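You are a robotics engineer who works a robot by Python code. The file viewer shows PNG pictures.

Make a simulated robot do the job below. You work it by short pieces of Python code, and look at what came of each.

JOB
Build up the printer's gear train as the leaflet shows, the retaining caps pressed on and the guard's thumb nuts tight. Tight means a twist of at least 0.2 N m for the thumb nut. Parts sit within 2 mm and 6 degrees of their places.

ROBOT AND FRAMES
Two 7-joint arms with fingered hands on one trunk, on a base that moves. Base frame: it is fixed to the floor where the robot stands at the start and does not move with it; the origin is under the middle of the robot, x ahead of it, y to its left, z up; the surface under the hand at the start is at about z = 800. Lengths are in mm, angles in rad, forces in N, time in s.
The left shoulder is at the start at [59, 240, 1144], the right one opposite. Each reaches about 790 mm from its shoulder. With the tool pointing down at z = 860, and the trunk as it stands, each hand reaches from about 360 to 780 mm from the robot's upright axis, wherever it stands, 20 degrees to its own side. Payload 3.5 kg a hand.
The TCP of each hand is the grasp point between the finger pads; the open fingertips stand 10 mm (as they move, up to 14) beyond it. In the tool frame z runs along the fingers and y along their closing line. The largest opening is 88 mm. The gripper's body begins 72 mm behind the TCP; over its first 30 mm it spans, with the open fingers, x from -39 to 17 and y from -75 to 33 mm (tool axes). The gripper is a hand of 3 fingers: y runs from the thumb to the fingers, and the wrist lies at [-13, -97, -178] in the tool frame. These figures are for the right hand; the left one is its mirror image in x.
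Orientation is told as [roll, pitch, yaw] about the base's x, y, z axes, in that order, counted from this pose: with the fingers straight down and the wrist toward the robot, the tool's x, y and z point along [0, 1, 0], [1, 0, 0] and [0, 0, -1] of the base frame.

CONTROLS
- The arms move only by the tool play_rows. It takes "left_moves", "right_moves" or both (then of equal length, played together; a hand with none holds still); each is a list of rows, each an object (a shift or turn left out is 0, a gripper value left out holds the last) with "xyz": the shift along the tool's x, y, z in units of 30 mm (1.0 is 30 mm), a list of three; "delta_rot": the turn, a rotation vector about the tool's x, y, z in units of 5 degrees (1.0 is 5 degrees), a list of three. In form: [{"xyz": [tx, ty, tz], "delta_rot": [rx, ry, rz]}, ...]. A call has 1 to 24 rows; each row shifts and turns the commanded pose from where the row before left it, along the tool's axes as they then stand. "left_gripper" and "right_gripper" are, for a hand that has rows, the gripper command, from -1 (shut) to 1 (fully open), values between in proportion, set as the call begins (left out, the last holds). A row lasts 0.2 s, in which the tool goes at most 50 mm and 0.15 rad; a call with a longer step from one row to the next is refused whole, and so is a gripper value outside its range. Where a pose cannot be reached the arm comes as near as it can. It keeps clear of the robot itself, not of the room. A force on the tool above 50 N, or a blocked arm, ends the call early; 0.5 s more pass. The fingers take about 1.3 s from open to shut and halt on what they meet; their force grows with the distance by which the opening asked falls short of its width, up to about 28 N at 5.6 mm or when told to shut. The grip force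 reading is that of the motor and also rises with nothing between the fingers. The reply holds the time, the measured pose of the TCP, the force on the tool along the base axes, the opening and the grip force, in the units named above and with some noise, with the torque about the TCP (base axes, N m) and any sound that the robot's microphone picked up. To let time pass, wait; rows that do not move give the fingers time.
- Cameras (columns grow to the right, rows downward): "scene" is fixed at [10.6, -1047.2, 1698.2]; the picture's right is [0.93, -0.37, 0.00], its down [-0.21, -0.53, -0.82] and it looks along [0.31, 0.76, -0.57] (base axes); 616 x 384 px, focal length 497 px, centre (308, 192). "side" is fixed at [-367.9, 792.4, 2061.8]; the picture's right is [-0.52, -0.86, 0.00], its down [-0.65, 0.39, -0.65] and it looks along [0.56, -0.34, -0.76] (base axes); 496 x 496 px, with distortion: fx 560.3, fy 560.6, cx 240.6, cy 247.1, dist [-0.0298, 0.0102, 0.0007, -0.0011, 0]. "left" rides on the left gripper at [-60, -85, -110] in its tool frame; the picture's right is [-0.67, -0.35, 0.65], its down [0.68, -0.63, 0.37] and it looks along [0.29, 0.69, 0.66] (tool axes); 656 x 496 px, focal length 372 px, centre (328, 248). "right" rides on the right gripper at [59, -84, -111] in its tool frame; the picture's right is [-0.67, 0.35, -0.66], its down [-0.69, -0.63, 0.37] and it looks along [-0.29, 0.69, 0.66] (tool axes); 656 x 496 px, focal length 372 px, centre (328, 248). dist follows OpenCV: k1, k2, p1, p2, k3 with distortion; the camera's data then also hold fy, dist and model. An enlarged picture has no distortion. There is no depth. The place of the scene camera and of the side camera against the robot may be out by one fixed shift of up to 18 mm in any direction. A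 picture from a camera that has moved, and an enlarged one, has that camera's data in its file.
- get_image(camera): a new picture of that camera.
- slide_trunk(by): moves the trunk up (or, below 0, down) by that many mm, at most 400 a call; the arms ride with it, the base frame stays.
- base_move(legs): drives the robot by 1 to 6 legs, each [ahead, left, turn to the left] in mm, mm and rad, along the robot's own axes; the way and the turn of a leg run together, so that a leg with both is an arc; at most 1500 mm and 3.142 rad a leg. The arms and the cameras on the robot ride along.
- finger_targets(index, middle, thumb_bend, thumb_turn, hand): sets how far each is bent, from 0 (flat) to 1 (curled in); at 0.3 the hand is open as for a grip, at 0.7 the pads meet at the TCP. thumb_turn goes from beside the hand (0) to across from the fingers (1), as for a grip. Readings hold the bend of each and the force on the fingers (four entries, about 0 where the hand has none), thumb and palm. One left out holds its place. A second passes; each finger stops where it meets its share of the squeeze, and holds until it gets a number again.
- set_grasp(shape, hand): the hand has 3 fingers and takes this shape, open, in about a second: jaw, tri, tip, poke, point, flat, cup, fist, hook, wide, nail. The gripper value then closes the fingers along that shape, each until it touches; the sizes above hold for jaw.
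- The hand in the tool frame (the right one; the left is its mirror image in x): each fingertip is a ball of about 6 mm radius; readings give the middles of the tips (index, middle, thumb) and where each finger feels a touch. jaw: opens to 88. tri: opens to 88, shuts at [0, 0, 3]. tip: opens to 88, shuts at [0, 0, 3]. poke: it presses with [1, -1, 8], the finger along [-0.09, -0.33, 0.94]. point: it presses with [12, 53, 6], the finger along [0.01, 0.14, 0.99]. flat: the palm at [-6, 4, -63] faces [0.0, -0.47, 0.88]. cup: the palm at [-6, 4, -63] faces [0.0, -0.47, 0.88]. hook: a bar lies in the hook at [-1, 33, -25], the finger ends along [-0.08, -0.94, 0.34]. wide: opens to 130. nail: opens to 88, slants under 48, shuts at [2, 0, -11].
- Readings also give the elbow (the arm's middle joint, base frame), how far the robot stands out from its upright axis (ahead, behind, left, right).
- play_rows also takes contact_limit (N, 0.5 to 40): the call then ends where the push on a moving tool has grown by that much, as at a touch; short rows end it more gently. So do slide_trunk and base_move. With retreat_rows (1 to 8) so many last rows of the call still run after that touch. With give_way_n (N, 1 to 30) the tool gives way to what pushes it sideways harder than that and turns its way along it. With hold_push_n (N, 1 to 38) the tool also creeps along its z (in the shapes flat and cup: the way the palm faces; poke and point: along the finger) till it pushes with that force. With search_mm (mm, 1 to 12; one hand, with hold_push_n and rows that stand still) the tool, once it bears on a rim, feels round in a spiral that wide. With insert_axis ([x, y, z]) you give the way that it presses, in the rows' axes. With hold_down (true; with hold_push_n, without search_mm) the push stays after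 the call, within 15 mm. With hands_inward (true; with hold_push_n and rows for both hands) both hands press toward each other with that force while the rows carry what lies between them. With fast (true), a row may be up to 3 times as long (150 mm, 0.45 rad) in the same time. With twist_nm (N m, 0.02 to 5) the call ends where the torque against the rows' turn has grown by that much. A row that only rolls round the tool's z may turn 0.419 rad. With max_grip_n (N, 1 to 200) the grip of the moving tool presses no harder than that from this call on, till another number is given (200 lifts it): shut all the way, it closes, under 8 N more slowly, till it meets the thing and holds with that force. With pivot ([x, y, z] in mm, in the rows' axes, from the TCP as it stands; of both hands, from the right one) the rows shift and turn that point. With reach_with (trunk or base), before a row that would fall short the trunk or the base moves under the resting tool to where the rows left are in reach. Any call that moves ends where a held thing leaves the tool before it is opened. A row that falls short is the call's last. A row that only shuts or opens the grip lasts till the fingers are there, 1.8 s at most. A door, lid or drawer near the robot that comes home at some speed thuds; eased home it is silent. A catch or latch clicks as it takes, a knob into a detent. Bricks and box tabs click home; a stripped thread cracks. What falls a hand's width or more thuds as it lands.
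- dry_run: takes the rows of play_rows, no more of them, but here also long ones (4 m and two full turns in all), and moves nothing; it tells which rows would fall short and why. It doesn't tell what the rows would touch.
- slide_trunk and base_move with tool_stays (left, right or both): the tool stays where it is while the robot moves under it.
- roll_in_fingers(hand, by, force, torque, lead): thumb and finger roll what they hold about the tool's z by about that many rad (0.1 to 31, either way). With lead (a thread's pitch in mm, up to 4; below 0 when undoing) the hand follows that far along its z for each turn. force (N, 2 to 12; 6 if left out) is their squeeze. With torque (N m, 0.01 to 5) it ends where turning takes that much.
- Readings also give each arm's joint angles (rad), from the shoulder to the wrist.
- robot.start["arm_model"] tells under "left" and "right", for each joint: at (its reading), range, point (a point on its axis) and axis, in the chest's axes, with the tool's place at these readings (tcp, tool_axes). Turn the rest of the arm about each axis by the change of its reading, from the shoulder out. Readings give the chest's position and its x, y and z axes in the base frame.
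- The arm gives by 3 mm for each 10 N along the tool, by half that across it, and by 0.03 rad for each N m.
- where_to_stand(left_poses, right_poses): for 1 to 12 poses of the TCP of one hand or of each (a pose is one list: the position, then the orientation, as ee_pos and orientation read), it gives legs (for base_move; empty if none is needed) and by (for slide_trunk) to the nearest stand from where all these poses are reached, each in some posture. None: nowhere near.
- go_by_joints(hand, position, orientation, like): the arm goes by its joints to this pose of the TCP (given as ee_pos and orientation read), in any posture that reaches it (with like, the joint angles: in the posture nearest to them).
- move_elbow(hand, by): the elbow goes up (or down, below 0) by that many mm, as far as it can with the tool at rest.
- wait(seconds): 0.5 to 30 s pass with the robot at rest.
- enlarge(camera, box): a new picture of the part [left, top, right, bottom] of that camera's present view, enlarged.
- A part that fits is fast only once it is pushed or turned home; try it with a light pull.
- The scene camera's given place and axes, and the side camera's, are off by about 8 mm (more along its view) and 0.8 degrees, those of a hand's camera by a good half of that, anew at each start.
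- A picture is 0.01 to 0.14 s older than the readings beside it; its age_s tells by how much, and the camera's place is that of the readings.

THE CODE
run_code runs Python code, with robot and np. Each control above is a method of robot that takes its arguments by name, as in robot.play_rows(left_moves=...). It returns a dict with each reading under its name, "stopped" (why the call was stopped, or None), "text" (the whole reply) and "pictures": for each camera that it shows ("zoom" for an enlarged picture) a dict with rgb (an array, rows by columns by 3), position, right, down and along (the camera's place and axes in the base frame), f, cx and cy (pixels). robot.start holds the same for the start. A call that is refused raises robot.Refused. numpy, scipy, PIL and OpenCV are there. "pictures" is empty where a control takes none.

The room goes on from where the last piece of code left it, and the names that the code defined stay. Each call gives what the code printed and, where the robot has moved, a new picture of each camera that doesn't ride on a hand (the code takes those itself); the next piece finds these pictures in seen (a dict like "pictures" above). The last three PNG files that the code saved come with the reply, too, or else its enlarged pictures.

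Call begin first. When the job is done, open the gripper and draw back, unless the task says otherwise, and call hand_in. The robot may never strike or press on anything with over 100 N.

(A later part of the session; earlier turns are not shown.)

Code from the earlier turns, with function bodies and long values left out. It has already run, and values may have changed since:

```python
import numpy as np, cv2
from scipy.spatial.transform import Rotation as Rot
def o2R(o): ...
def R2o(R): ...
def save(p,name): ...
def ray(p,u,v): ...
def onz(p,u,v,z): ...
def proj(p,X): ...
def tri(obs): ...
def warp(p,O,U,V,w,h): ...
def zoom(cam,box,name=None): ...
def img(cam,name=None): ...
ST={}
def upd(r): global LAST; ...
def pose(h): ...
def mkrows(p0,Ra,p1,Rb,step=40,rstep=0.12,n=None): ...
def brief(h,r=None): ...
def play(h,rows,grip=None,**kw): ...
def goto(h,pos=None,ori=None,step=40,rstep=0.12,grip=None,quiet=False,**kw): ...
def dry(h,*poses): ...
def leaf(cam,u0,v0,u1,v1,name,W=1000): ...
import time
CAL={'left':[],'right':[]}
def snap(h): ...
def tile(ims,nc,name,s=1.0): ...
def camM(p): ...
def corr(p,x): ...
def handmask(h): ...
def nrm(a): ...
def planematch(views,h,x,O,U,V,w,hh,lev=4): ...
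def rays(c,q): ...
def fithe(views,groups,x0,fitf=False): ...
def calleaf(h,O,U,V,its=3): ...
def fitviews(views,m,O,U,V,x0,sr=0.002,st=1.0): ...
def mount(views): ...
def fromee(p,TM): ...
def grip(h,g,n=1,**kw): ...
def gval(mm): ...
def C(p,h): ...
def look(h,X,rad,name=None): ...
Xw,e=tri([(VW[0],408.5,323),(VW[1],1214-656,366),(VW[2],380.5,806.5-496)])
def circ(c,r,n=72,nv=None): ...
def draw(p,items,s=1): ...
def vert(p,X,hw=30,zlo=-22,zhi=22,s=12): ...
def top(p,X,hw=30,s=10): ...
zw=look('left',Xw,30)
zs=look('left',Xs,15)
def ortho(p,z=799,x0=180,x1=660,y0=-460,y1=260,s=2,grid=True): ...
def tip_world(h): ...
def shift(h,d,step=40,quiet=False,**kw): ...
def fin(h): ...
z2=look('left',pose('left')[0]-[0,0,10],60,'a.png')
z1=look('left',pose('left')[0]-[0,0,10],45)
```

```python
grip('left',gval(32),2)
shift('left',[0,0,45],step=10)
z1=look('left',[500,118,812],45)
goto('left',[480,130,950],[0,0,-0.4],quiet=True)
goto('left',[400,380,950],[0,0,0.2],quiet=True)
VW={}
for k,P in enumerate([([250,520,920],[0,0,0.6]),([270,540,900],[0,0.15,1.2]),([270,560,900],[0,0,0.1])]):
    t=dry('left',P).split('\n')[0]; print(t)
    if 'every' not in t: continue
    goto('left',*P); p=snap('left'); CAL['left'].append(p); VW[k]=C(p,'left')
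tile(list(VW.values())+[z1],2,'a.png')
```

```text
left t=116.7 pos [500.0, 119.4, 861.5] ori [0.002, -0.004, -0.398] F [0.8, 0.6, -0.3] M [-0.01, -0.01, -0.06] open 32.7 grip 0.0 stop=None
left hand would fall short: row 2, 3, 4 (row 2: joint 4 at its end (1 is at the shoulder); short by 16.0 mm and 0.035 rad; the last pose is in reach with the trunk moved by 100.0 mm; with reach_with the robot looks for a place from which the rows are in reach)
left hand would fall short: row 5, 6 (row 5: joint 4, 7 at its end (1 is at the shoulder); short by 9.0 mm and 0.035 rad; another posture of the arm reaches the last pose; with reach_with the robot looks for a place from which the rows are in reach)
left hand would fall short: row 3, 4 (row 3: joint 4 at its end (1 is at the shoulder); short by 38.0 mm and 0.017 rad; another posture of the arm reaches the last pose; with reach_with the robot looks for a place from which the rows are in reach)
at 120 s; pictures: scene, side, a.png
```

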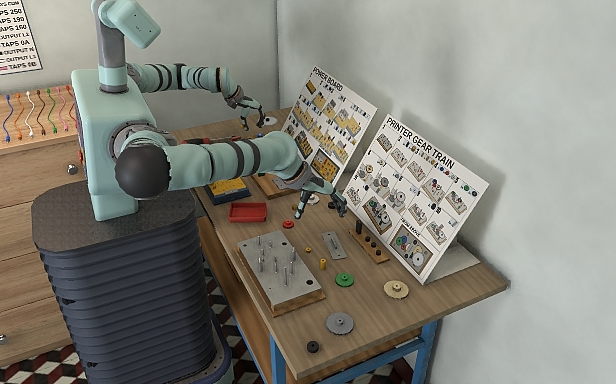

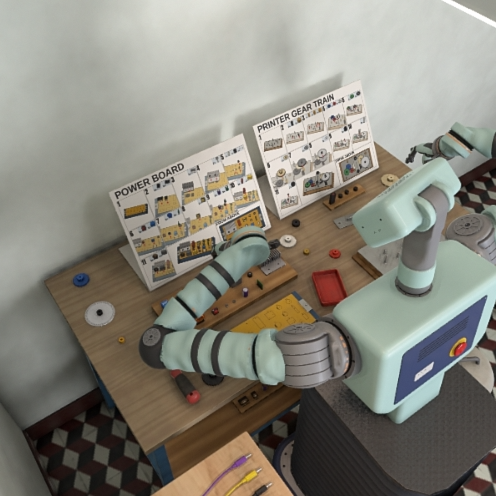

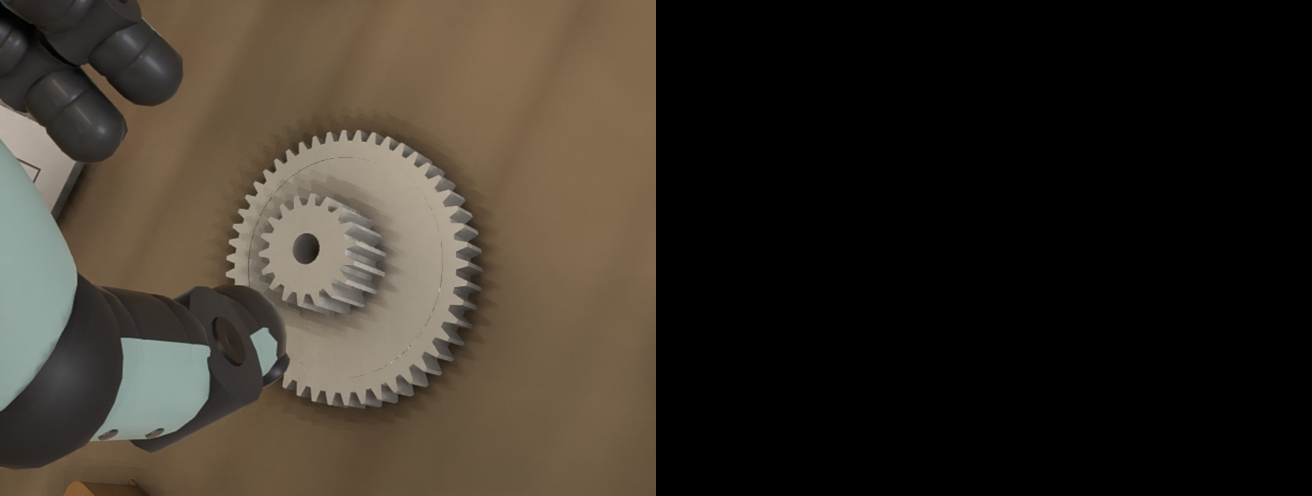

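```python
h4=r'''
from scipy.ndimage import map_coordinates
def gradmaps(p,sig):
    a=np.log(np.asarray(p['rgb']).astype('float32')+12)
    a=cv2.GaussianBlur(a,(0,0),sig)
    gx=cv2.Sobel(a,cv2.CV_32F,1,0,ksize=3)/8*sig*2.5; gy=cv2.Sobel(a,cv2.CV_32F,0,1,ksize=3)/8*sig*2.5
    return np.stack([(gx*gx).mean(2),(gx*gy).mean(2),(gy*gy).mean(2)],-1)
def samp(J,q):
    sh=q.shape[:-1]; q=q.reshape(-1,2).astype('float32'); n=len(q); w=1024; pad=(-n)%w
    q=np.concatenate([q,np.zeros((pad,2),'float32')]).reshape(-1,w,2)
    o=cv2.remap(J,q[...,0],q[...,1],cv2.INTER_LINEAR,borderMode=cv2.BORDER_CONSTANT).reshape(-1,J.shape[2])[:n]
    return o.reshape(sh+(J.shape[2],))
def m_circle(r,z,n=None,c=(0,0)):
    n=n or max(24,int(2*np.pi*r/0.8)); a=np.linspace(0,2*np.pi,n,endpoint=False)
    return np.stack([c[0]+r*np.cos(a),c[1]+r*np.sin(a),0*a+z],1),np.stack([-np.sin(a),np.cos(a),0*a],1)
def m_poly(V,ds=1.0,closed=True,fr=None):
    V=np.asarray(V,float);P=[];T=[]
    for i in range(len(V) if closed else len(V)-1):
        a,b=V[i],V[(i+1)%len(V)]; L=np.linalg.norm(b-a); n=max(1,int(round(L/ds)))
        for k in range(n): P.append(a+(b-a)*(k+.5)/n); T.append((b-a)/L)
    return np.array(P),np.array(T)
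def m_teeth(N,z,ph=0,m=1.0,wt=0.26,wr=0.62):
    ra=m*(N/2+1); rf=m*(N/2-1.25); V=[]; p=2*np.pi/N
    for k in range(N):
        for da,r in((-wr/2,rf),(-wt/2,ra),(wt/2,ra),(wr/2,rf)):
            a=ph+(k+da)*p; V.append((r*np.cos(a),r*np.sin(a),z))
    return m_poly(V,1.2)
def cat(*ms): return np.concatenate([m[0] for m in ms]),np.concatenate([m[1] for m in ms])
def poseR(x):
    x=np.atleast_2d(x)
    return (Rot.from_rotvec(np.c_[x[:,3:5],np.zeros(len(x))])*Rot.from_rotvec(np.c_[np.zeros((len(x),2)),x[:,5]])).as_matrix()
def place(P,x): return P@poseR(x)[0].T+np.asarray(x)[:3]
def escore(p,J,W,WT,cap):
    q=proj(p,W); t=proj(p,W+0.05*WT)-q; t/=np.linalg.norm(t,axis=-1,keepdims=True)+1e-9
    j=samp(J,q); tx,ty=t[...,0],t[...,1]
    gn=np.sqrt(np.maximum(j[...,0]*ty*ty-2*j[...,1]*tx*ty+j[...,2]*tx*tx,0)); gt=np.sqrt(np.maximum(j[...,0]*tx*tx+2*j[...,1]*tx*ty+j[...,2]*ty*ty,0))
    return np.tanh((gn-gt)/cap)
def cem(f,x0,sd,n=400,it=12,el=0.08,seed=0):
    rng=np.random.default_rng(seed); x=np.array(x0,float); sd=np.array(sd,float); fr=sd>0; L=np.diag(sd[fr]); best=(f(x[None])[0],x.copy())
    for i in range(it):
        X=np.tile(x,(n,1)); X[:,fr]+=rng.standard_normal((n,fr.sum()))@L.T; X[0]=best[1]
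        s=f(X); o=np.argsort(-s)[:max(int(n*el),10)]
        if s[o[0]]>best[0]: best=(s[o[0]],X[o[0]].copy())
        d=X[o][:,fr]-x[fr]; x=X[o].mean(0)
        Cv=0.7*d.T@d/len(o)+0.3*L@L.T; L=np.linalg.cholesky(Cv+1e-14*np.eye(len(Cv)))
    return best[1],best[0]
def fitpart(views,model,x0,sd,sigs=(3,1.5),cap=0.25,n=400,it=14,prior=0.002,seeds=2):
    "views: pictures; model(p,x)->(P,T) in part axes"
    x0=np.array(x0,float); sd0=np.array(sd,float); res=[]
    Js={s:[gradmaps(p,s) for p in views] for s in sigs}
    for seed in range(seeds):
        x=x0.copy(); s_=sd0.copy()
        for s in sigs:
            ms=[model(p,x) for p in views]
            def f(X):
                R=poseR(X); tot=0
                for p,J,(P,T) in zip(views,Js[s],ms):
                    W=np.einsum('nij,kj->nki',R,P)+X[:,None,:3]; WT=np.einsum('nij,kj->nki',R,T)
                    tot=tot+escore(p,J,W,WT,cap).mean(1)
                z=((X-x0)[:,:5]/np.where(sd0>0,sd0,1)[:5])
                return tot/len(views)-prior*(z*z).sum(1)
            x,sc=cem(f,x,s_,n,it,seed=seed); s_=s_*0.25
        res.append((sc,x))
    res.sort(key=lambda r:-r[0]); return res[0][1],res[0][0]
def campart(p,x): return poseR(x)[0].T@(np.array(p['position'])-np.asarray(x)[:3])
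def hid(P,c,r,z0,z1,eps=0.3):
    "points hidden from the camera at c by the upright cylinder r, z0..z1"
    d=c-P; a=(d[:,:2]**2).sum(1); b=(P[:,:2]*d[:,:2]).sum(1); cc=(P[:,:2]**2).sum(1)-(r-eps)**2
    D=b*b-a*cc; ok=D>0; s=np.sqrt(np.maximum(D,0)); t0=np.maximum((-b-s)/a,1e-4); t1=(-b+s)/a
    za=P[:,2]+t0*d[:,2]; zb=P[:,2]+t1*d[:,2]
    return ok&(t1>t0)&(np.minimum(za,zb)<z1-0.05)&(np.maximum(za,zb)>z0+0.05)
def m_sil(c,r,z0,z1,ds=0.7):
    D=np.hypot(c[0],c[1]); a0=np.arctan2(c[1],c[0]); da=np.arccos(r/D); o=[]
    for a in(a0+da,a0-da): o.append(m_poly([(r*np.cos(a),r*np.sin(a),z0),(r*np.cos(a),r*np.sin(a),z1)],ds,False))
    return cat(*o)
def sel(m,k): return m[0][k],m[1][k]
def m_cyl(c,r,z0,z1,rb=None,cham=0.0):
    b=m_circle(r,z0); b=sel(b,(b[0][:,:2]*(c[:2]-b[0][:,:2])).sum(1)>0)
    ms=[m_circle(r,z1-cham),b,m_sil(c,r,z0,z1-cham)]
    if rb: ms.append(m_circle(rb,z1,36))
    return cat(*ms)
def over(p,model,x,col=(255,0,0)): return draw(p,[(place(model(p,x)[0],x),col)])
def draw(p,items,s=1):
    a=np.asarray(p['rgb']).astype('uint8').copy()
    if s!=1: a=cv2.resize(a,None,fx=s,fy=s,interpolation=cv2.INTER_CUBIC)
    for P,col in items:
        q=(proj(p,np.atleast_2d(P))+0.5)*s-0.5
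        for u,v in q:
            if abs(u)<1e4 and abs(v)<1e4: cv2.circle(a,(int(u*16),int(v*16)),12,col,-1,cv2.LINE_AA,4)
    return a
def teethcount(p,c,r):
    P=circ(c,r,1440); g=samp(np.asarray(p['rgb']).astype('float32'),proj(p,P)).mean(1); F=np.fft.rfft(g-g.mean()); k=10+np.argmax(abs(F[10:100])); return k,-np.angle(F[k])/k
'''
open('h4.py','w').write(h4); exec(h4)
c=onz(zw,*proj(zw,Xw),818); print(c, teethcount(zw,[c[0],c[1],806],24), teethcount(zw,c,9))
PARTS={'white':dict(N=48,t=6,n=18,H=18,rb=2.75)}
def gearmodel(d):
    def f(p,x):
        c=campart(p,x); rh=d['n']/2+1 if 'n' in d else d['rh']
        m=m_teeth(d['N'],d['t']); m=sel(m,~hid(m[0],c,rh,d['t'],d['H']))
        ms=[m,m_circle(d['rb'],d['H'],60)]
        if 'n' not in d: ms.append(m_cyl(c,rh,d['t'],d['H']))
        elif 'ph' in d: ms.append(m_teeth(d['n'],d['H'],d['ph']))
        return cat(*ms)
    return f
M=gearmodel(PARTS['white']); t0=time.time()
x,s=fitpart([zw],M,[c[0],c[1],800,0,0,0],[1,1,2,0.01,0.01,0.05]); print(x,s,time.time()-t0)
x2,s=fitpart([z1],M,[500,118,800,0,0,0],[2,2,2,0.01,0.01,0.05],seeds=4); print(x2,s)
tile([over(zw,M,x),over(z1,M,x2)],2,'a.png',1.4)
```

```text
[370.06211134 685.92577899 818.        ] (np.int64(48), np.float64(0.05272856851418813)) (np.int64(18), np.float64(0.12460345692104763))
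[370.08831148 686.31862095 799.53993608   0.01230882   0.0024632    0.05170335] 0.9425420173054703 6.256031274795532
[501.30228713 119.46803847 799.93047012   0.00222135  -0.0100537   -0.00753221] 0.7772655186467031
at 120 s; pictures: a.png
```

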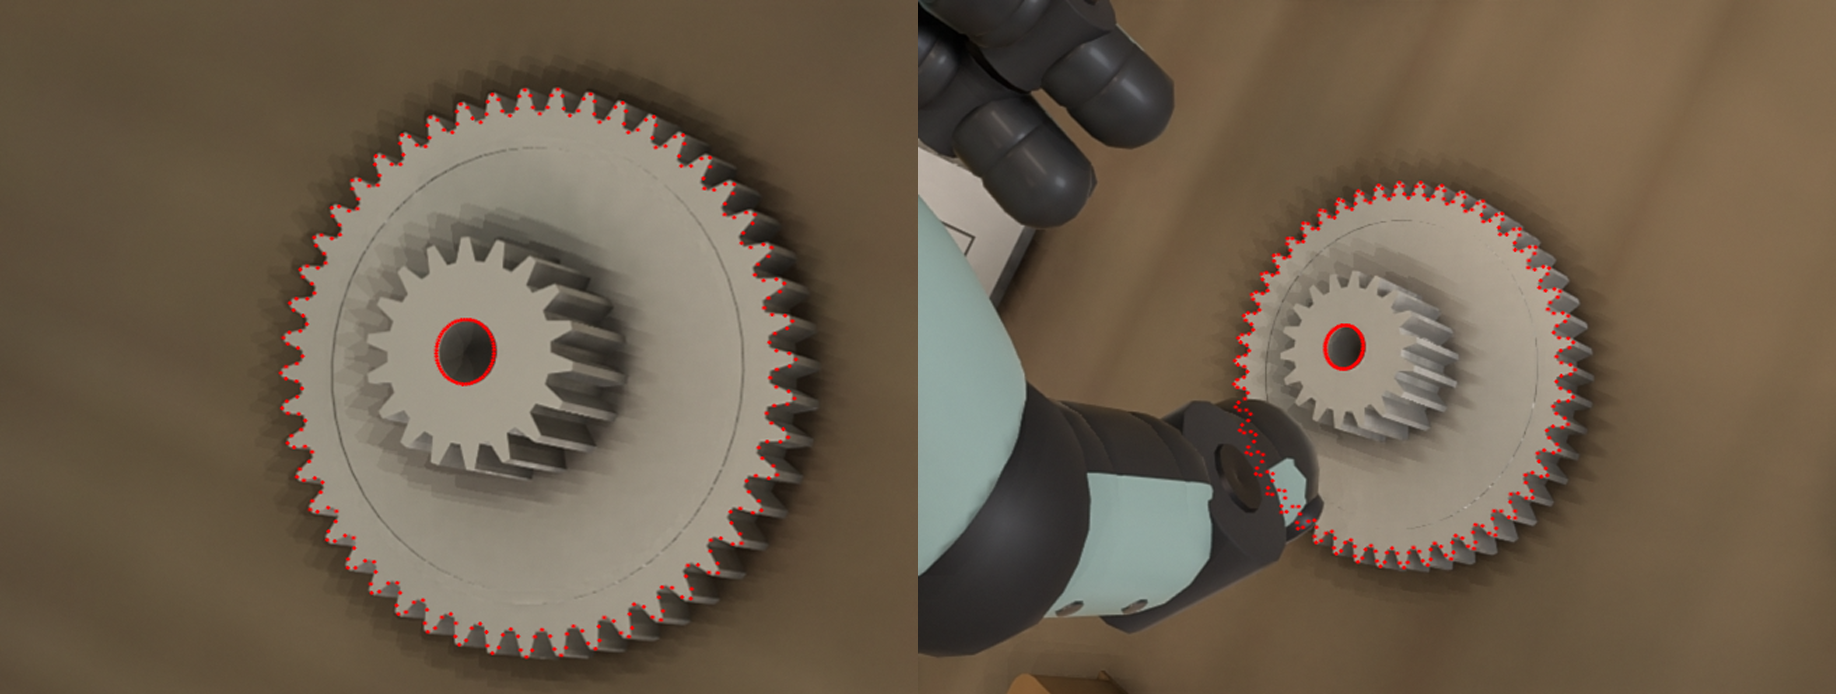

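```python
x3,s=fitpart([z2],M,[499,120,834,0,0,0],[2,2,2,0.12,0.12,0.05],seeds=6,sigs=(4,2,1.2),n=600); print(x3,s)
Rt=o2R([0.002,-0.004,-0.398]); nrm_=poseR(x3)[0][:,2]; print('axis in tool',Rt.T@nrm_,'bottom in tool',Rt.T@(x3[:3]-[498.6,120.1,849.9]))
tile([over(z2,M,x3)],1,'a.png',1.5)
```

```text
[498.84276183 121.03581727 832.04808192   0.02252971  -0.01029233  -0.00016179] 0.28791864655134913
axis in tool [-0.02275584  0.00324295 -0.99973579] bottom in tool [ 0.9210561  -0.21031909 17.85309743]
at 120 s; pictures: a.png
```

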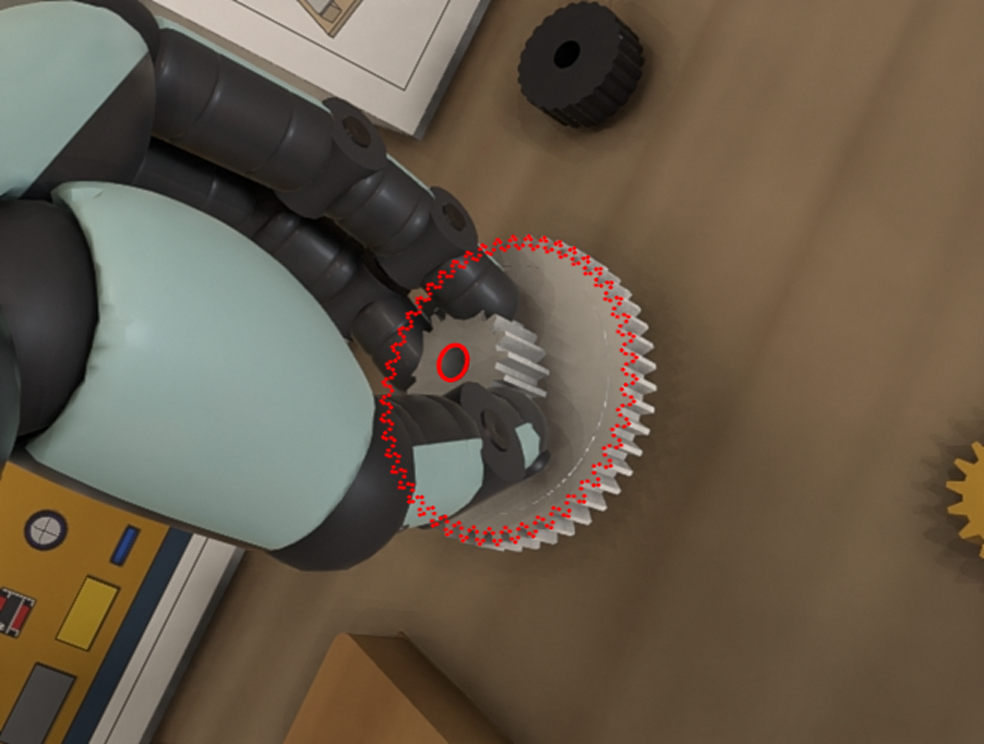

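```python
def cylmodel(d):
    def f(p,x): return m_cyl(campart(p,x),d['r'],0,d['H'],d.get('rb'),d.get('cham',0.2))
    return f
def toolrel(h,x):
    p,R=pose(h); return 'bottom in tool %s axis in tool %s'%((R.T@(x[:3]-p)).round(2),(R.T@poseR(x)[0][:,2]).round(3))
goto('left',[420,640,930],[0,0,0.6],quiet=True,grip=gval(28))
goto('left',[440,677,850],[0,0,0.6])
z=look('left',[440,677,805],22)
for H in (8,9,10):
    M=cylmodel(dict(r=7,H=H,rb=2.8)); x,s=fitpart([z],M,[440,677,800,0,0,0],[1.5,1.5,1.5,0,0,0]); print(H,x,s)
    x,s=fitpart([zs],M,[440,677,800,0,0,0],[1.5,1.5,1.5,0,0,0]); print(H,x,s)
M=cylmodel(dict(r=7,H=9,rb=2.8)); x,s=fitpart([z],M,[440,677,800,0,0,0],[1.5,1.5,0.7,0,0,0]); print(x)
save(over(z,M,x),'a.png')
```

```text
left t=123.5 pos [439.0, 677.6, 851.1] ori [0.001, 0.0, 0.601] F [0.6, 0.0, 1.1] M [0.02, -0.03, 0.02] open 27.6 grip 0.0 stop=None
8 [439.63199672 678.49578817 799.57536487   0.           0.           0.        ] 0.8227055415445416
8 [440.22165693 678.09725699 797.46442292   0.           0.           0.        ] 0.861832554332042
9 [440.05199857 679.66486834 796.9236199    0.           0.           0.        ] 0.8526461263003707
9 [440.43110505 678.65458027 795.45836258   0.           0.           0.        ] 0.8598669798736767
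10 [440.0749996  679.70675878 795.85047701   0.           0.           0.        ] 0.7742338738196664
10 [440.54147218 678.92821952 793.92553298   0.           0.           0.        ] 0.7947877381411698
[439.89780974 679.24121402 797.64685304   0.           0.           0.        ]
at 124 s; pictures: scene, side, a.png
```

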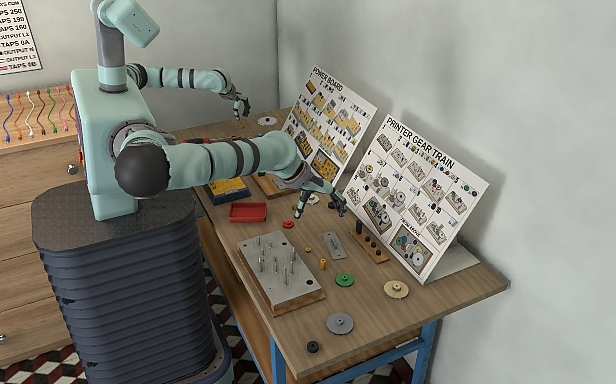

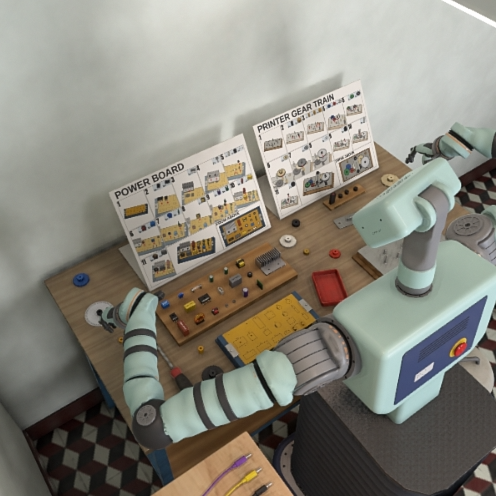

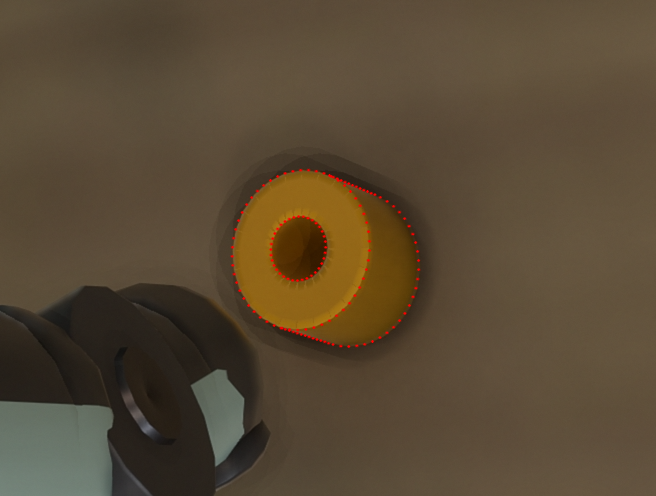

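```python
goto('left',[439.7,678.4,820],[0,0,0.6],step=15)
z=look('left',[440,677,805],22); M=cylmodel(dict(r=7,H=8.5,rb=2.8)); x,s=fitpart([z],M,[440,678,799.5,0,0,0],[1.5,1.5,0.3,0,0,0]); print(x,s,toolrel('left',x))
p0=pose('left')[0]
r=goto('left',[x[0],x[1],804],None,step=1.5,contact_limit=2.5); print(fin('left'))
z1=look('left',[440,677,805],30)
tile([over(z,M,x),z1],2,'a.png')
```

```text
left t=124.6 pos [439.3, 678.4, 817.6] ori [0.001, 0.0, 0.601] F [0.2, -0.3, 0.3] M [0.03, -0.01, 0.0] open 27.6 grip 0.2 stop=None
[440.22956219 677.6052424  799.02712505   0.           0.           0.        ] 0.8411348056279637 bottom in tool [-1.2   0.32 18.57] axis in tool [ 0.001  0.    -1.   ]
left t=126.8 pos [439.1, 676.4, 810.3] ori [0.001, 0.0, 0.601] F [-0.5, -0.9, 1.1] M [-0.01, 0.0, 0.0] open 27.8 grip 0.1 stop=stopped in row 9 (left hand): the force on the tool changed by as much as was asked; the commanded pose now lies on the row's line, as far along as the tool got
tips [[-6.8, 19.2, 3.0], [7.2, 19.8, 3.2], [0.2, -19.3, 1.8]] f [0.0, 0.5, 0.0, 0.0, 0.6, 0.0] touch [None, [11.0, 18.0, 10.1], [-3.3, -22.4, 10.1]]
at 127 s; pictures: scene, side, a.png
```

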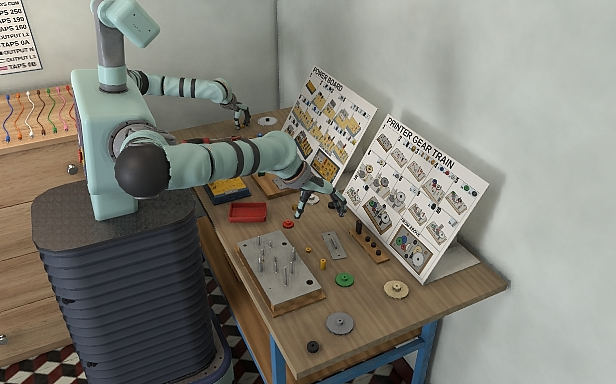

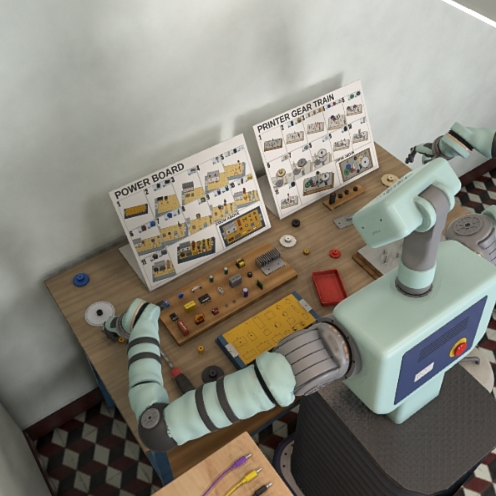

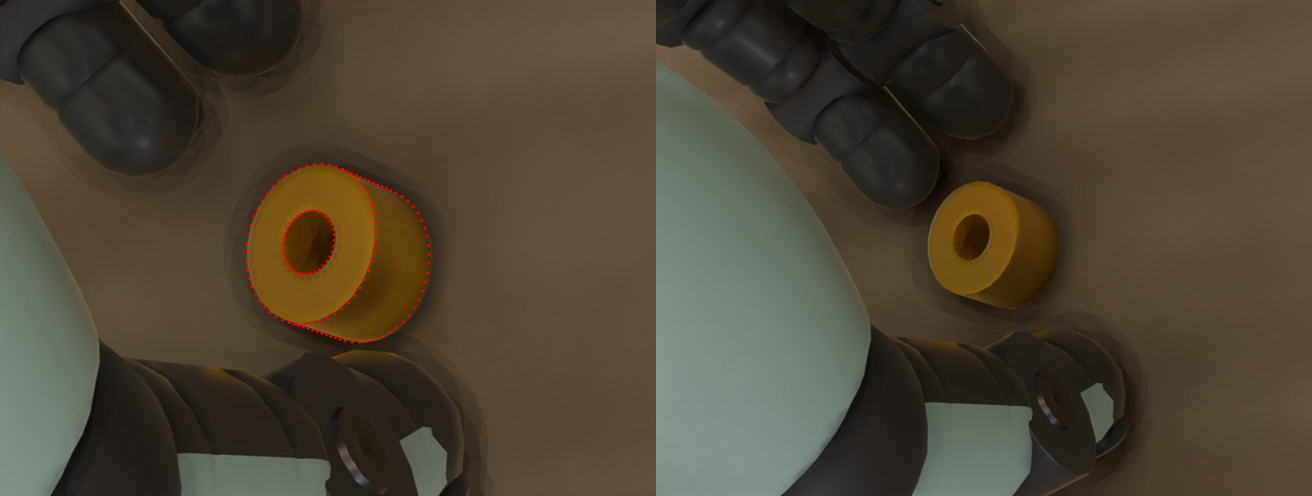

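```python
x,s=fitpart([z1],M,[440,678,799.5,0,0,0],[1.5,1.5,0.3,0,0,0]); print(x,s,toolrel('left',x))
grip('left',-1,3,max_grip_n=6); print(brief('left'),fin('left'))
z1=look('left',[440,677,805],22)
shift('left',[0,0,16],step=4); print(fin('left'))
z2=look('left',[440,677,821],22)
x2,s=fitpart([z2],M,x+[0,0,16,0,0,0],[1.5,1.5,1,0.08,0.08,0]); print(x2,s,toolrel('left',x2))
tile([z1,over(z2,M,x2)],2,'a.png')
```

```text
[441.06625829 677.70740082 799.04278217   0.           0.           0.        ] 0.8514164781161602 bottom in tool [-0.04  2.36 11.26] axis in tool [ 0.001  0.    -1.   ]
left t=127.9 pos [439.2, 677.6, 810.4] ori [0.001, 0.0, 0.601] F [-0.2, -1.3, 2.7] M [-0.01, 0.03, 0.04] open 5.5 grip 0.1 stop=None tips [[-6.8, 8.7, 2.7], [7.2, 8.2, 4.1], [-0.2, -12.9, 3.1]] f [0.4, 1.9, 0.1, 0.1, 3.5, 0.0] touch [[-4.7, 5.3, 3.0], [5.6, 5.0, 5.5], [-1.6, -11.5, 7.4]]
left t=129.2 pos [440.1, 678.3, 825.8] ori [0.001, 0.0, 0.601] F [0.6, -0.9, 0.1] M [0.0, 0.01, 0.01] open 5.2 grip 4.6 stop=None
tips [[-6.8, 8.7, 2.7], [7.8, 5.7, 4.2], [-0.6, -10.2, 2.8]] f [2.9, 2.2, 0.0, 0.0, 4.2, 0.0] touch [[-5.2, 6.1, 2.6], [4.6, 4.8, 4.2], [1.1, -6.4, 2.7]]
[440.13674601 677.03268662 813.30106629  -0.13448343   0.00658027   0.        ] 0.3287767182763128 bottom in tool [-1.08 -0.69 12.5 ] axis in tool [ 0.108  0.081 -0.991]
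at 129 s; pictures: scene, side, a.png
```

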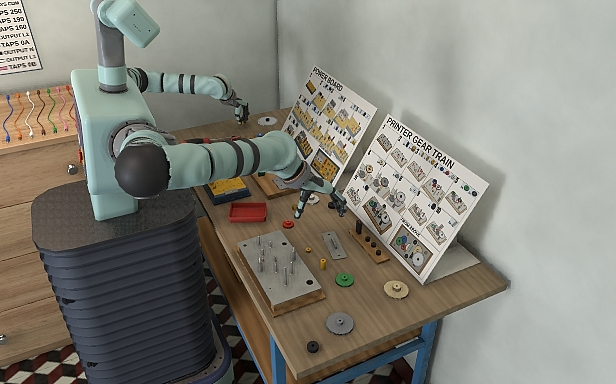

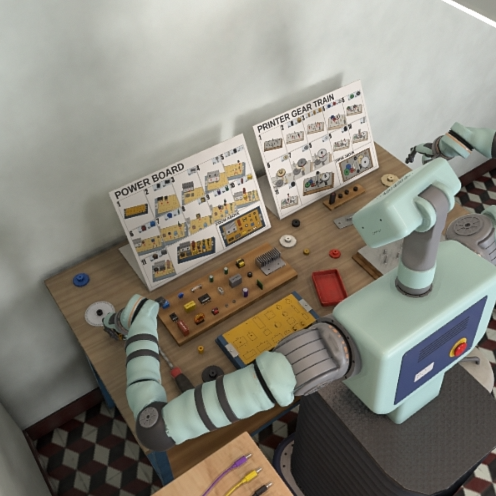

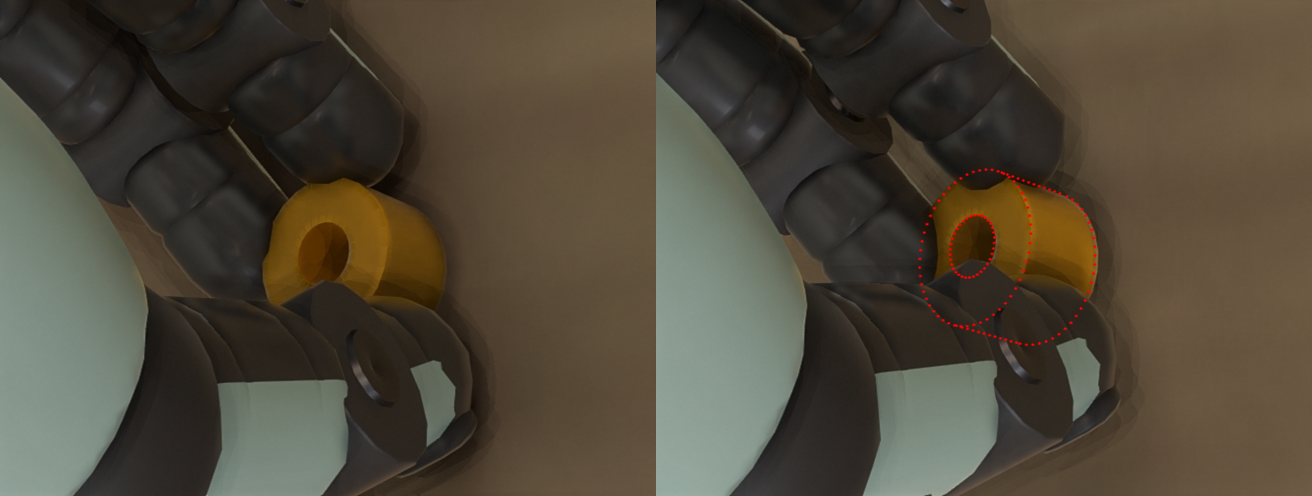

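```python
def carry_left(x,y,yaw,zhov):
    p=pose('left')[0]
    for P in [([min(p[0],470),p[1],950],None),([430,350,950],[0,0,0.1]),([x,y,940],[0,0,yaw]),([x,y,zhov],[0,0,yaw])]:
        r=goto('left',*P,quiet=True)
        if r['stopped']: return False
    print(brief('left'),fin('left')); return True
print(dry('left',([440,677,950],[0,0,0.6]),([430,350,950],[0,0,0.1]),([432,52,940],[0,0,-0.5]),([432,52,810],[0,0,-0.5])))
if carry_left(432,52,-0.5,825):
    z2=look('left',pose('left')[0]-[0,0,8],22)
    r=shift('left',[0,0,-20],step=2,contact_limit=2); print(fin('left'))
    grip('left',gval(24),2)
    shift('left',[0,0,40],step=8)
    z3=look('left',[432,52,805],60)
    tile([z2,z3],2,'a.png')
```

```text
every row is in reach
left fingertips at the last pose, as now bent (base frame): [[438.0, 41.0, 808.0], [443.0, 56.0, 807.0], [425.0, 57.0, 808.0]]
left t=136.8 pos [430.6, 52.0, 827.8] ori [-0.002, -0.002, -0.502] F [0.1, 0.7, 0.1] M [0.0, 0.02, 0.0] open 4.8 grip 3.7 stop=None tips [[-6.8, 7.7, 3.3], [7.0, 6.4, 3.6], [-0.5, -10.3, 3.1]] f [3.3, 2.8, 0.0, 0.0, 4.2, 0.0] touch [[-4.9, 4.8, 3.1], [4.8, 4.0, 3.8], [0.2, -6.1, 2.5]]
left t=139.4 pos [432.4, 53.4, 812.0] ori [-0.002, -0.004, -0.502] F [-0.1, 0.1, 2.0] M [-0.01, 0.02, 0.01] open 3.7 grip 5.2 stop=stopped in row 10 (left hand): the force on the tool changed by as much as was asked; the commanded pose now lies on the row's line, as far along as the tool got
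tips [[-6.8, 7.7, 3.3], [6.6, 5.4, 3.1], [-0.5, -10.3, 3.1]] f [3.8, 3.3, 0.0, 0.0, 5.3, 0.0] touch [[-5.6, 6.2, 2.9], [3.9, 3.6, 5.3], [0.2, -5.9, 4.5]]
left t=142.5 pos [432.1, 54.3, 850.5] ori [-0.002, -0.004, -0.502] F [-0.4, 0.2, 0.5] M [-0.02, 0.02, 0.01] open 22.4 grip 0.1 stop=None
at 142 s; pictures: scene, side, a.png
```

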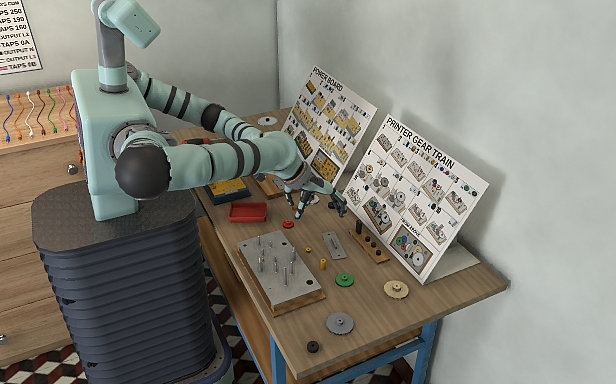

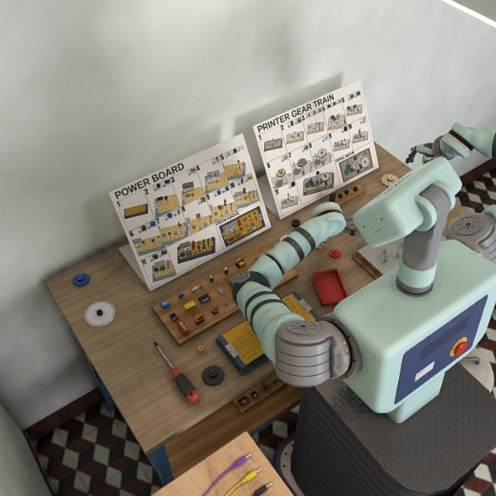

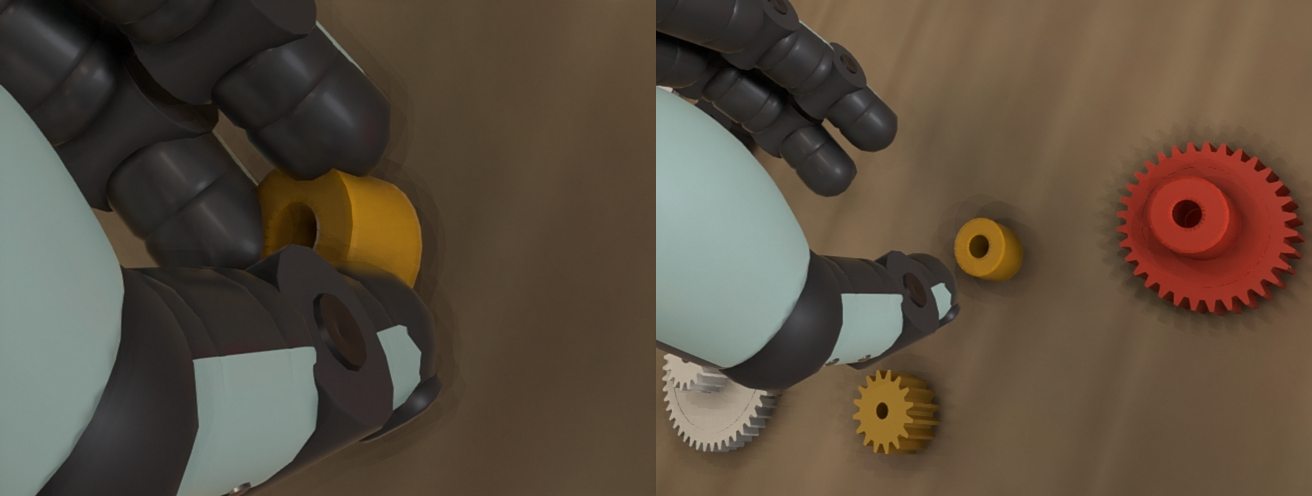

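```python
goto('left',[432,54,950],None,quiet=True); goto('left',[430,380,960],[0,0,0.2],quiet=True); goto('left',[460,680,930],[0,0,0.5])
for n,(x,y) in dict(enc=(551,696),blue=(690,700)).items():
  for pitch in(0,-0.2,-0.4):
    for yaw in (0.3,0.7):
        r=robot.where_to_stand(left_poses=[[x,y,812,0,pitch,yaw],[x,y,850,0,pitch,yaw]]); print(n,pitch,yaw,r['text'].replace('\n',' '),'|',dry('left',([x,y,812],[0,pitch,yaw])).split('\n')[0][:230])
```

```text
left t=148.0 pos [457.2, 682.9, 929.9] ori [0.001, -0.003, 0.5] F [0.0, 0.7, -0.4] M [-0.01, -0.02, 0.0] open 22.4 grip 0.1 stop=None
enc 0 0.3 legs: [] by: -100.0 | every row is in reach
enc 0 0.7 legs: [] by: -100.0 | every row is in reach
enc -0.2 0.3 legs: [] by: -100.0 | every row is in reach
enc -0.2 0.7 legs: [] by: -100.0 | every row is in reach
enc -0.4 0.3 legs: [] by: -100.0 | every row is in reach
enc -0.4 0.7 legs: [] by: -100.0 | every row is in reach
blue 0 0.3 legs: [[0.0, 0.0, -0.262]] by: -200.0 | left hand would fall short: row 4, 5 (row 4: the arm is stretched; short by 10.0 mm and 0.0 rad; the last pose is in reach with the trunk moved by -200.0 mm; with reach_with the robot looks for a place from which the rows are in r
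blue 0 0.7 legs: [[0.0, 0.0, -0.262]] by: -200.0 | left hand would fall short: row 4, 5 (row 4: the arm is stretched; short by 10.0 mm and 0.0 rad; the last pose is in reach with the trunk moved by -200.0 mm; with reach_with the robot looks for a place from which the rows are in r
blue -0.2 0.3 legs: [[0.0, 0.0, -0.262]] by: -200.0 | left hand would fall short: row 5 (row 5: the arm is stretched; short by 38.0 mm and 0.052 rad; the last pose is in reach with the trunk moved by -150.0 mm; with reach_with the robot looks for a place from which the rows are in re
blue -0.2 0.7 legs: [[0.0, 0.0, -0.262]] by: -200.0 | left hand would fall short: row 5 (row 5: the arm is stretched; short by 39.0 mm and 0.052 rad; the last pose is in reach with the trunk moved by -150.0 mm; with reach_with the robot looks for a place from which the rows are in re
blue -0.4 0.3 legs: [[0.0, 75.0, 0.0]] by: -200.0 | left hand would fall short: row 5 (row 5: the arm is stretched; short by 19.0 mm and 0.035 rad; the last pose is in reach with the trunk moved by -100.0 mm; with reach_with the robot looks for a place from which the rows are in re
blue -0.4 0.7 legs: [[0.0, 0.0, -0.262]] by: -200.0 | left hand would fall short: row 5 (row 5: the arm is stretched; short by 23.0 mm and 0.035 rad; the last pose is in reach with the trunk moved by -100.0 mm; with reach_with the robot looks for a place from which the rows are in re
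at 148 s; pictures: scene, side
```

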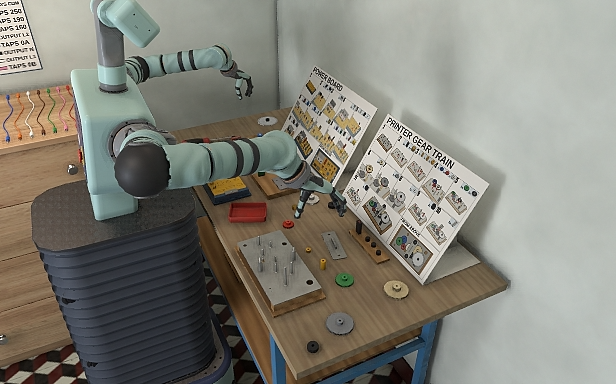

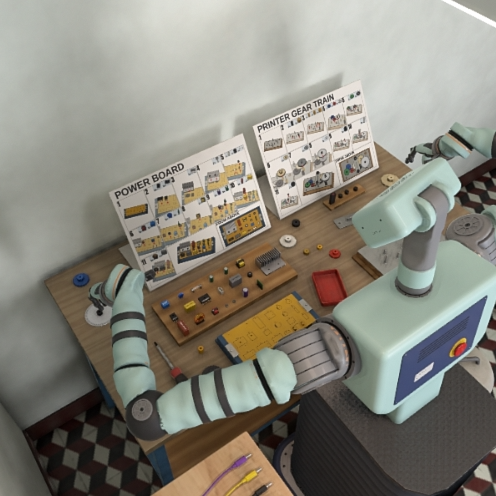

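```python
grip('left',gval(30))
goto('left',[551,696,900],[0,0,0.3],quiet=True)
goto('left',[551,696,850],[0,0,0.3])
z=look('left',[551,696,805],50); zh=look('left',[551,696,807],18)
def encmodel(d):
    def f(p,x):
        c=campart(p,x); return cat(m_circle(d['R'],d['t']),m_cyl(c,d['rh'],d['t'],d['H'],d['rb'],0.3))
    return f
def fitshape(views,mk,d,keys,x0,sd,sig=1.5,cap=0.25):
    from scipy.optimize import minimize
    Js=[gradmaps(p,sig) for p in views]; fr=np.array(sd)>0; sd=np.array(sd,float)
    def un(v):
        x=np.array(x0,float); x[fr]+=v[:fr.sum()]*sd[fr]; dd=dict(d)
        for k,a in zip(keys,v[fr.sum():]): dd[k]=d[k]+a*0.5
        return x,dd
    def f(V):
        o=[]
        for v in V:
            x,dd=un(v); M=mk(dd); R=poseR(x)[0]; s=0
            for p,J in zip(views,Js):
                P,T=M(p,x); s+=escore(p,J,P@R.T+x[:3],T@R.T,cap).mean()
            o.append(s/len(views))
        return np.array(o)
    v,s=cem(f,np.zeros(fr.sum()+len(keys)),np.ones(fr.sum()+len(keys)),n=120,it=18,el=0.12)
    x,dd=un(v); return x,{k:round(float(a),2) for k,a in dd.items()},s
d=dict(R=39,t=2,rh=8,H=10,rb=2.75)
x,s=fitpart([zh],lambda p,x:m_cyl(campart(p,x),8,2,10,2.75,.3),[551,696,799.5,0,0,0],[2,2,0.1,0,0,0]); print(x,s)
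x,dd,s=fitshape([z,zh],encmodel,d,['R','t','rh','H'],x,[.7,.7,0,0,0,0],sig=3); print(x,dd,s)
x,dd,s=fitshape([z,zh],encmodel,dd,['R','t','rh','H'],x,[.3,.3,0,0,0,0]); print(x,dd,s)
tile([over(z,encmodel(dd),x),over(zh,encmodel(dd),x)],2,'a.png')
```

```text
left t=151.1 pos [551.5, 695.6, 850.8] ori [-0.002, -0.001, 0.301] F [-0.2, 0.7, 0.5] M [0.0, 0.0, 0.01] open 28.3 grip 0.1 stop=None
[549.37081553 694.88586983 799.51808415   0.           0.           0.        ] 0.776031449632413
[549.60659107 695.08756518 799.51808415   0.           0.           0.        ] {'R': 40.35, 't': 1.04, 'rh': 8.02, 'H': 9.4, 'rb': 2.75} 0.5933460513233733
[549.5328978  695.10672523 799.51808415   0.           0.           0.        ] {'R': 40.25, 't': 1.25, 'rh': 8.04, 'H': 9.6, 'rb': 2.75} 0.5845492754578598
at 151 s; pictures: scene, side, a.png
```

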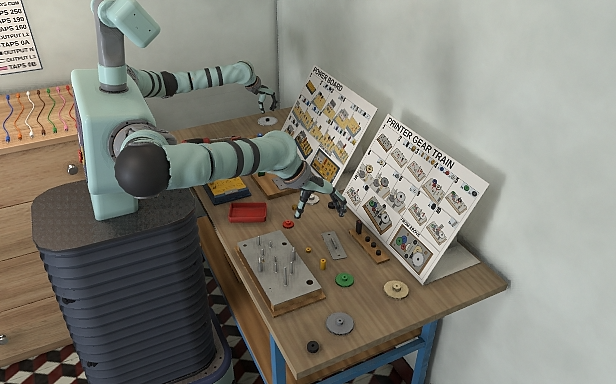

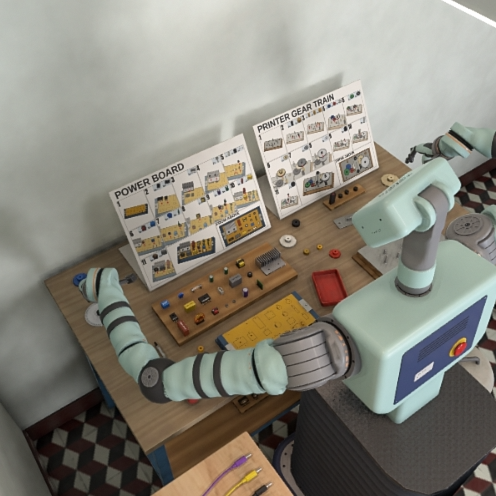

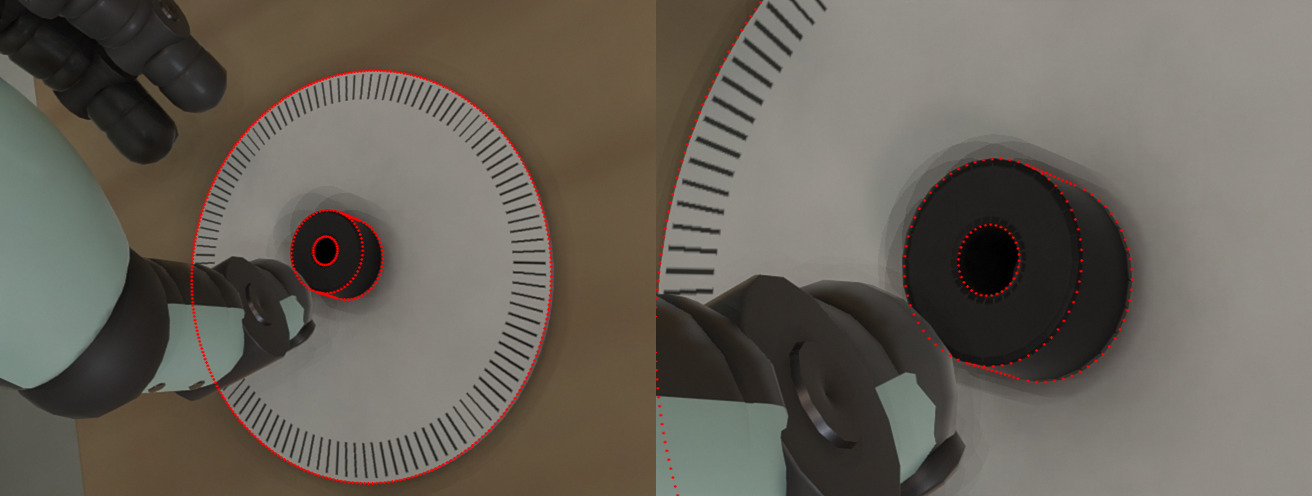

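```python
PARTS['enc']=dict(R=40,t=1.5,rh=8,H=9.5,rb=2.75); xe=x.copy()
upd(robot.set_grasp(shape='nail',hand='left')); grip('left',gval(27),3); print(fin('left'))
R=o2R([0,0,0.3]); tg=xe[:3]-R@np.array([-1.5,0,0])
goto('left',[tg[0],tg[1],812],[0,0,0.3],step=15)
z=look('left',xe[:3]+[0,0,7],25); x,s=fitpart([z],lambda p,x:m_cyl(campart(p,x),8,1.5,9.5,2.75,.3),xe,[1.5,1.5,0.1,0,0,0]); print(x,s,toolrel('left',x))
tg=x[:3]-R@np.array([-1.5,0,0])
r=goto('left',[tg[0],tg[1],790],None,step=1.5,contact_limit=2.5); print(fin('left'))
z1=look('left',xe[:3]+[0,0,7],35)
tile([z,z1],2,'a.png')
```

```text
tips [[-2.1, 18.7, -11.0], [8.6, -3.1, -38.4], [-1.1, -20.3, -12.0]] f [0.0, 0.0, 0.0, 0.1, 0.0, 0.1] touch None
left t=155.0 pos [549.2, 694.5, 811.5] ori [-0.004, -0.001, 0.301] F [0.8, 0.4, -0.3] M [0.04, 0.0, 0.01] open 27.8 grip 0.1 stop=None
[550.80447533 696.21722286 799.58423943   0.           0.           0.        ] 0.6171114092391026 bottom in tool [ 1.21  2.03 11.91] axis in tool [-0.004  0.001 -1.   ]
left t=158.1 pos [551.8, 697.6, 797.0] ori [-0.004, -0.003, 0.301] F [0.8, -0.4, 1.6] M [0.01, -0.06, 0.02] open 26.3 grip 0.0 stop=stopped in row 13 (left hand): the force on the tool changed by as much as was asked; the commanded pose now lies on the row's line, as far along as the tool got
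tips [[-0.6, 18.9, -11.5], [8.6, -3.1, -38.4], [-1.1, -20.3, -12.0]] f [1.8, 0.0, 0.1, 0.0, 0.1, 0.1] touch [[-4.0, 15.7, -4.6], None, None]
at 158 s; pictures: scene, side, a.png
```

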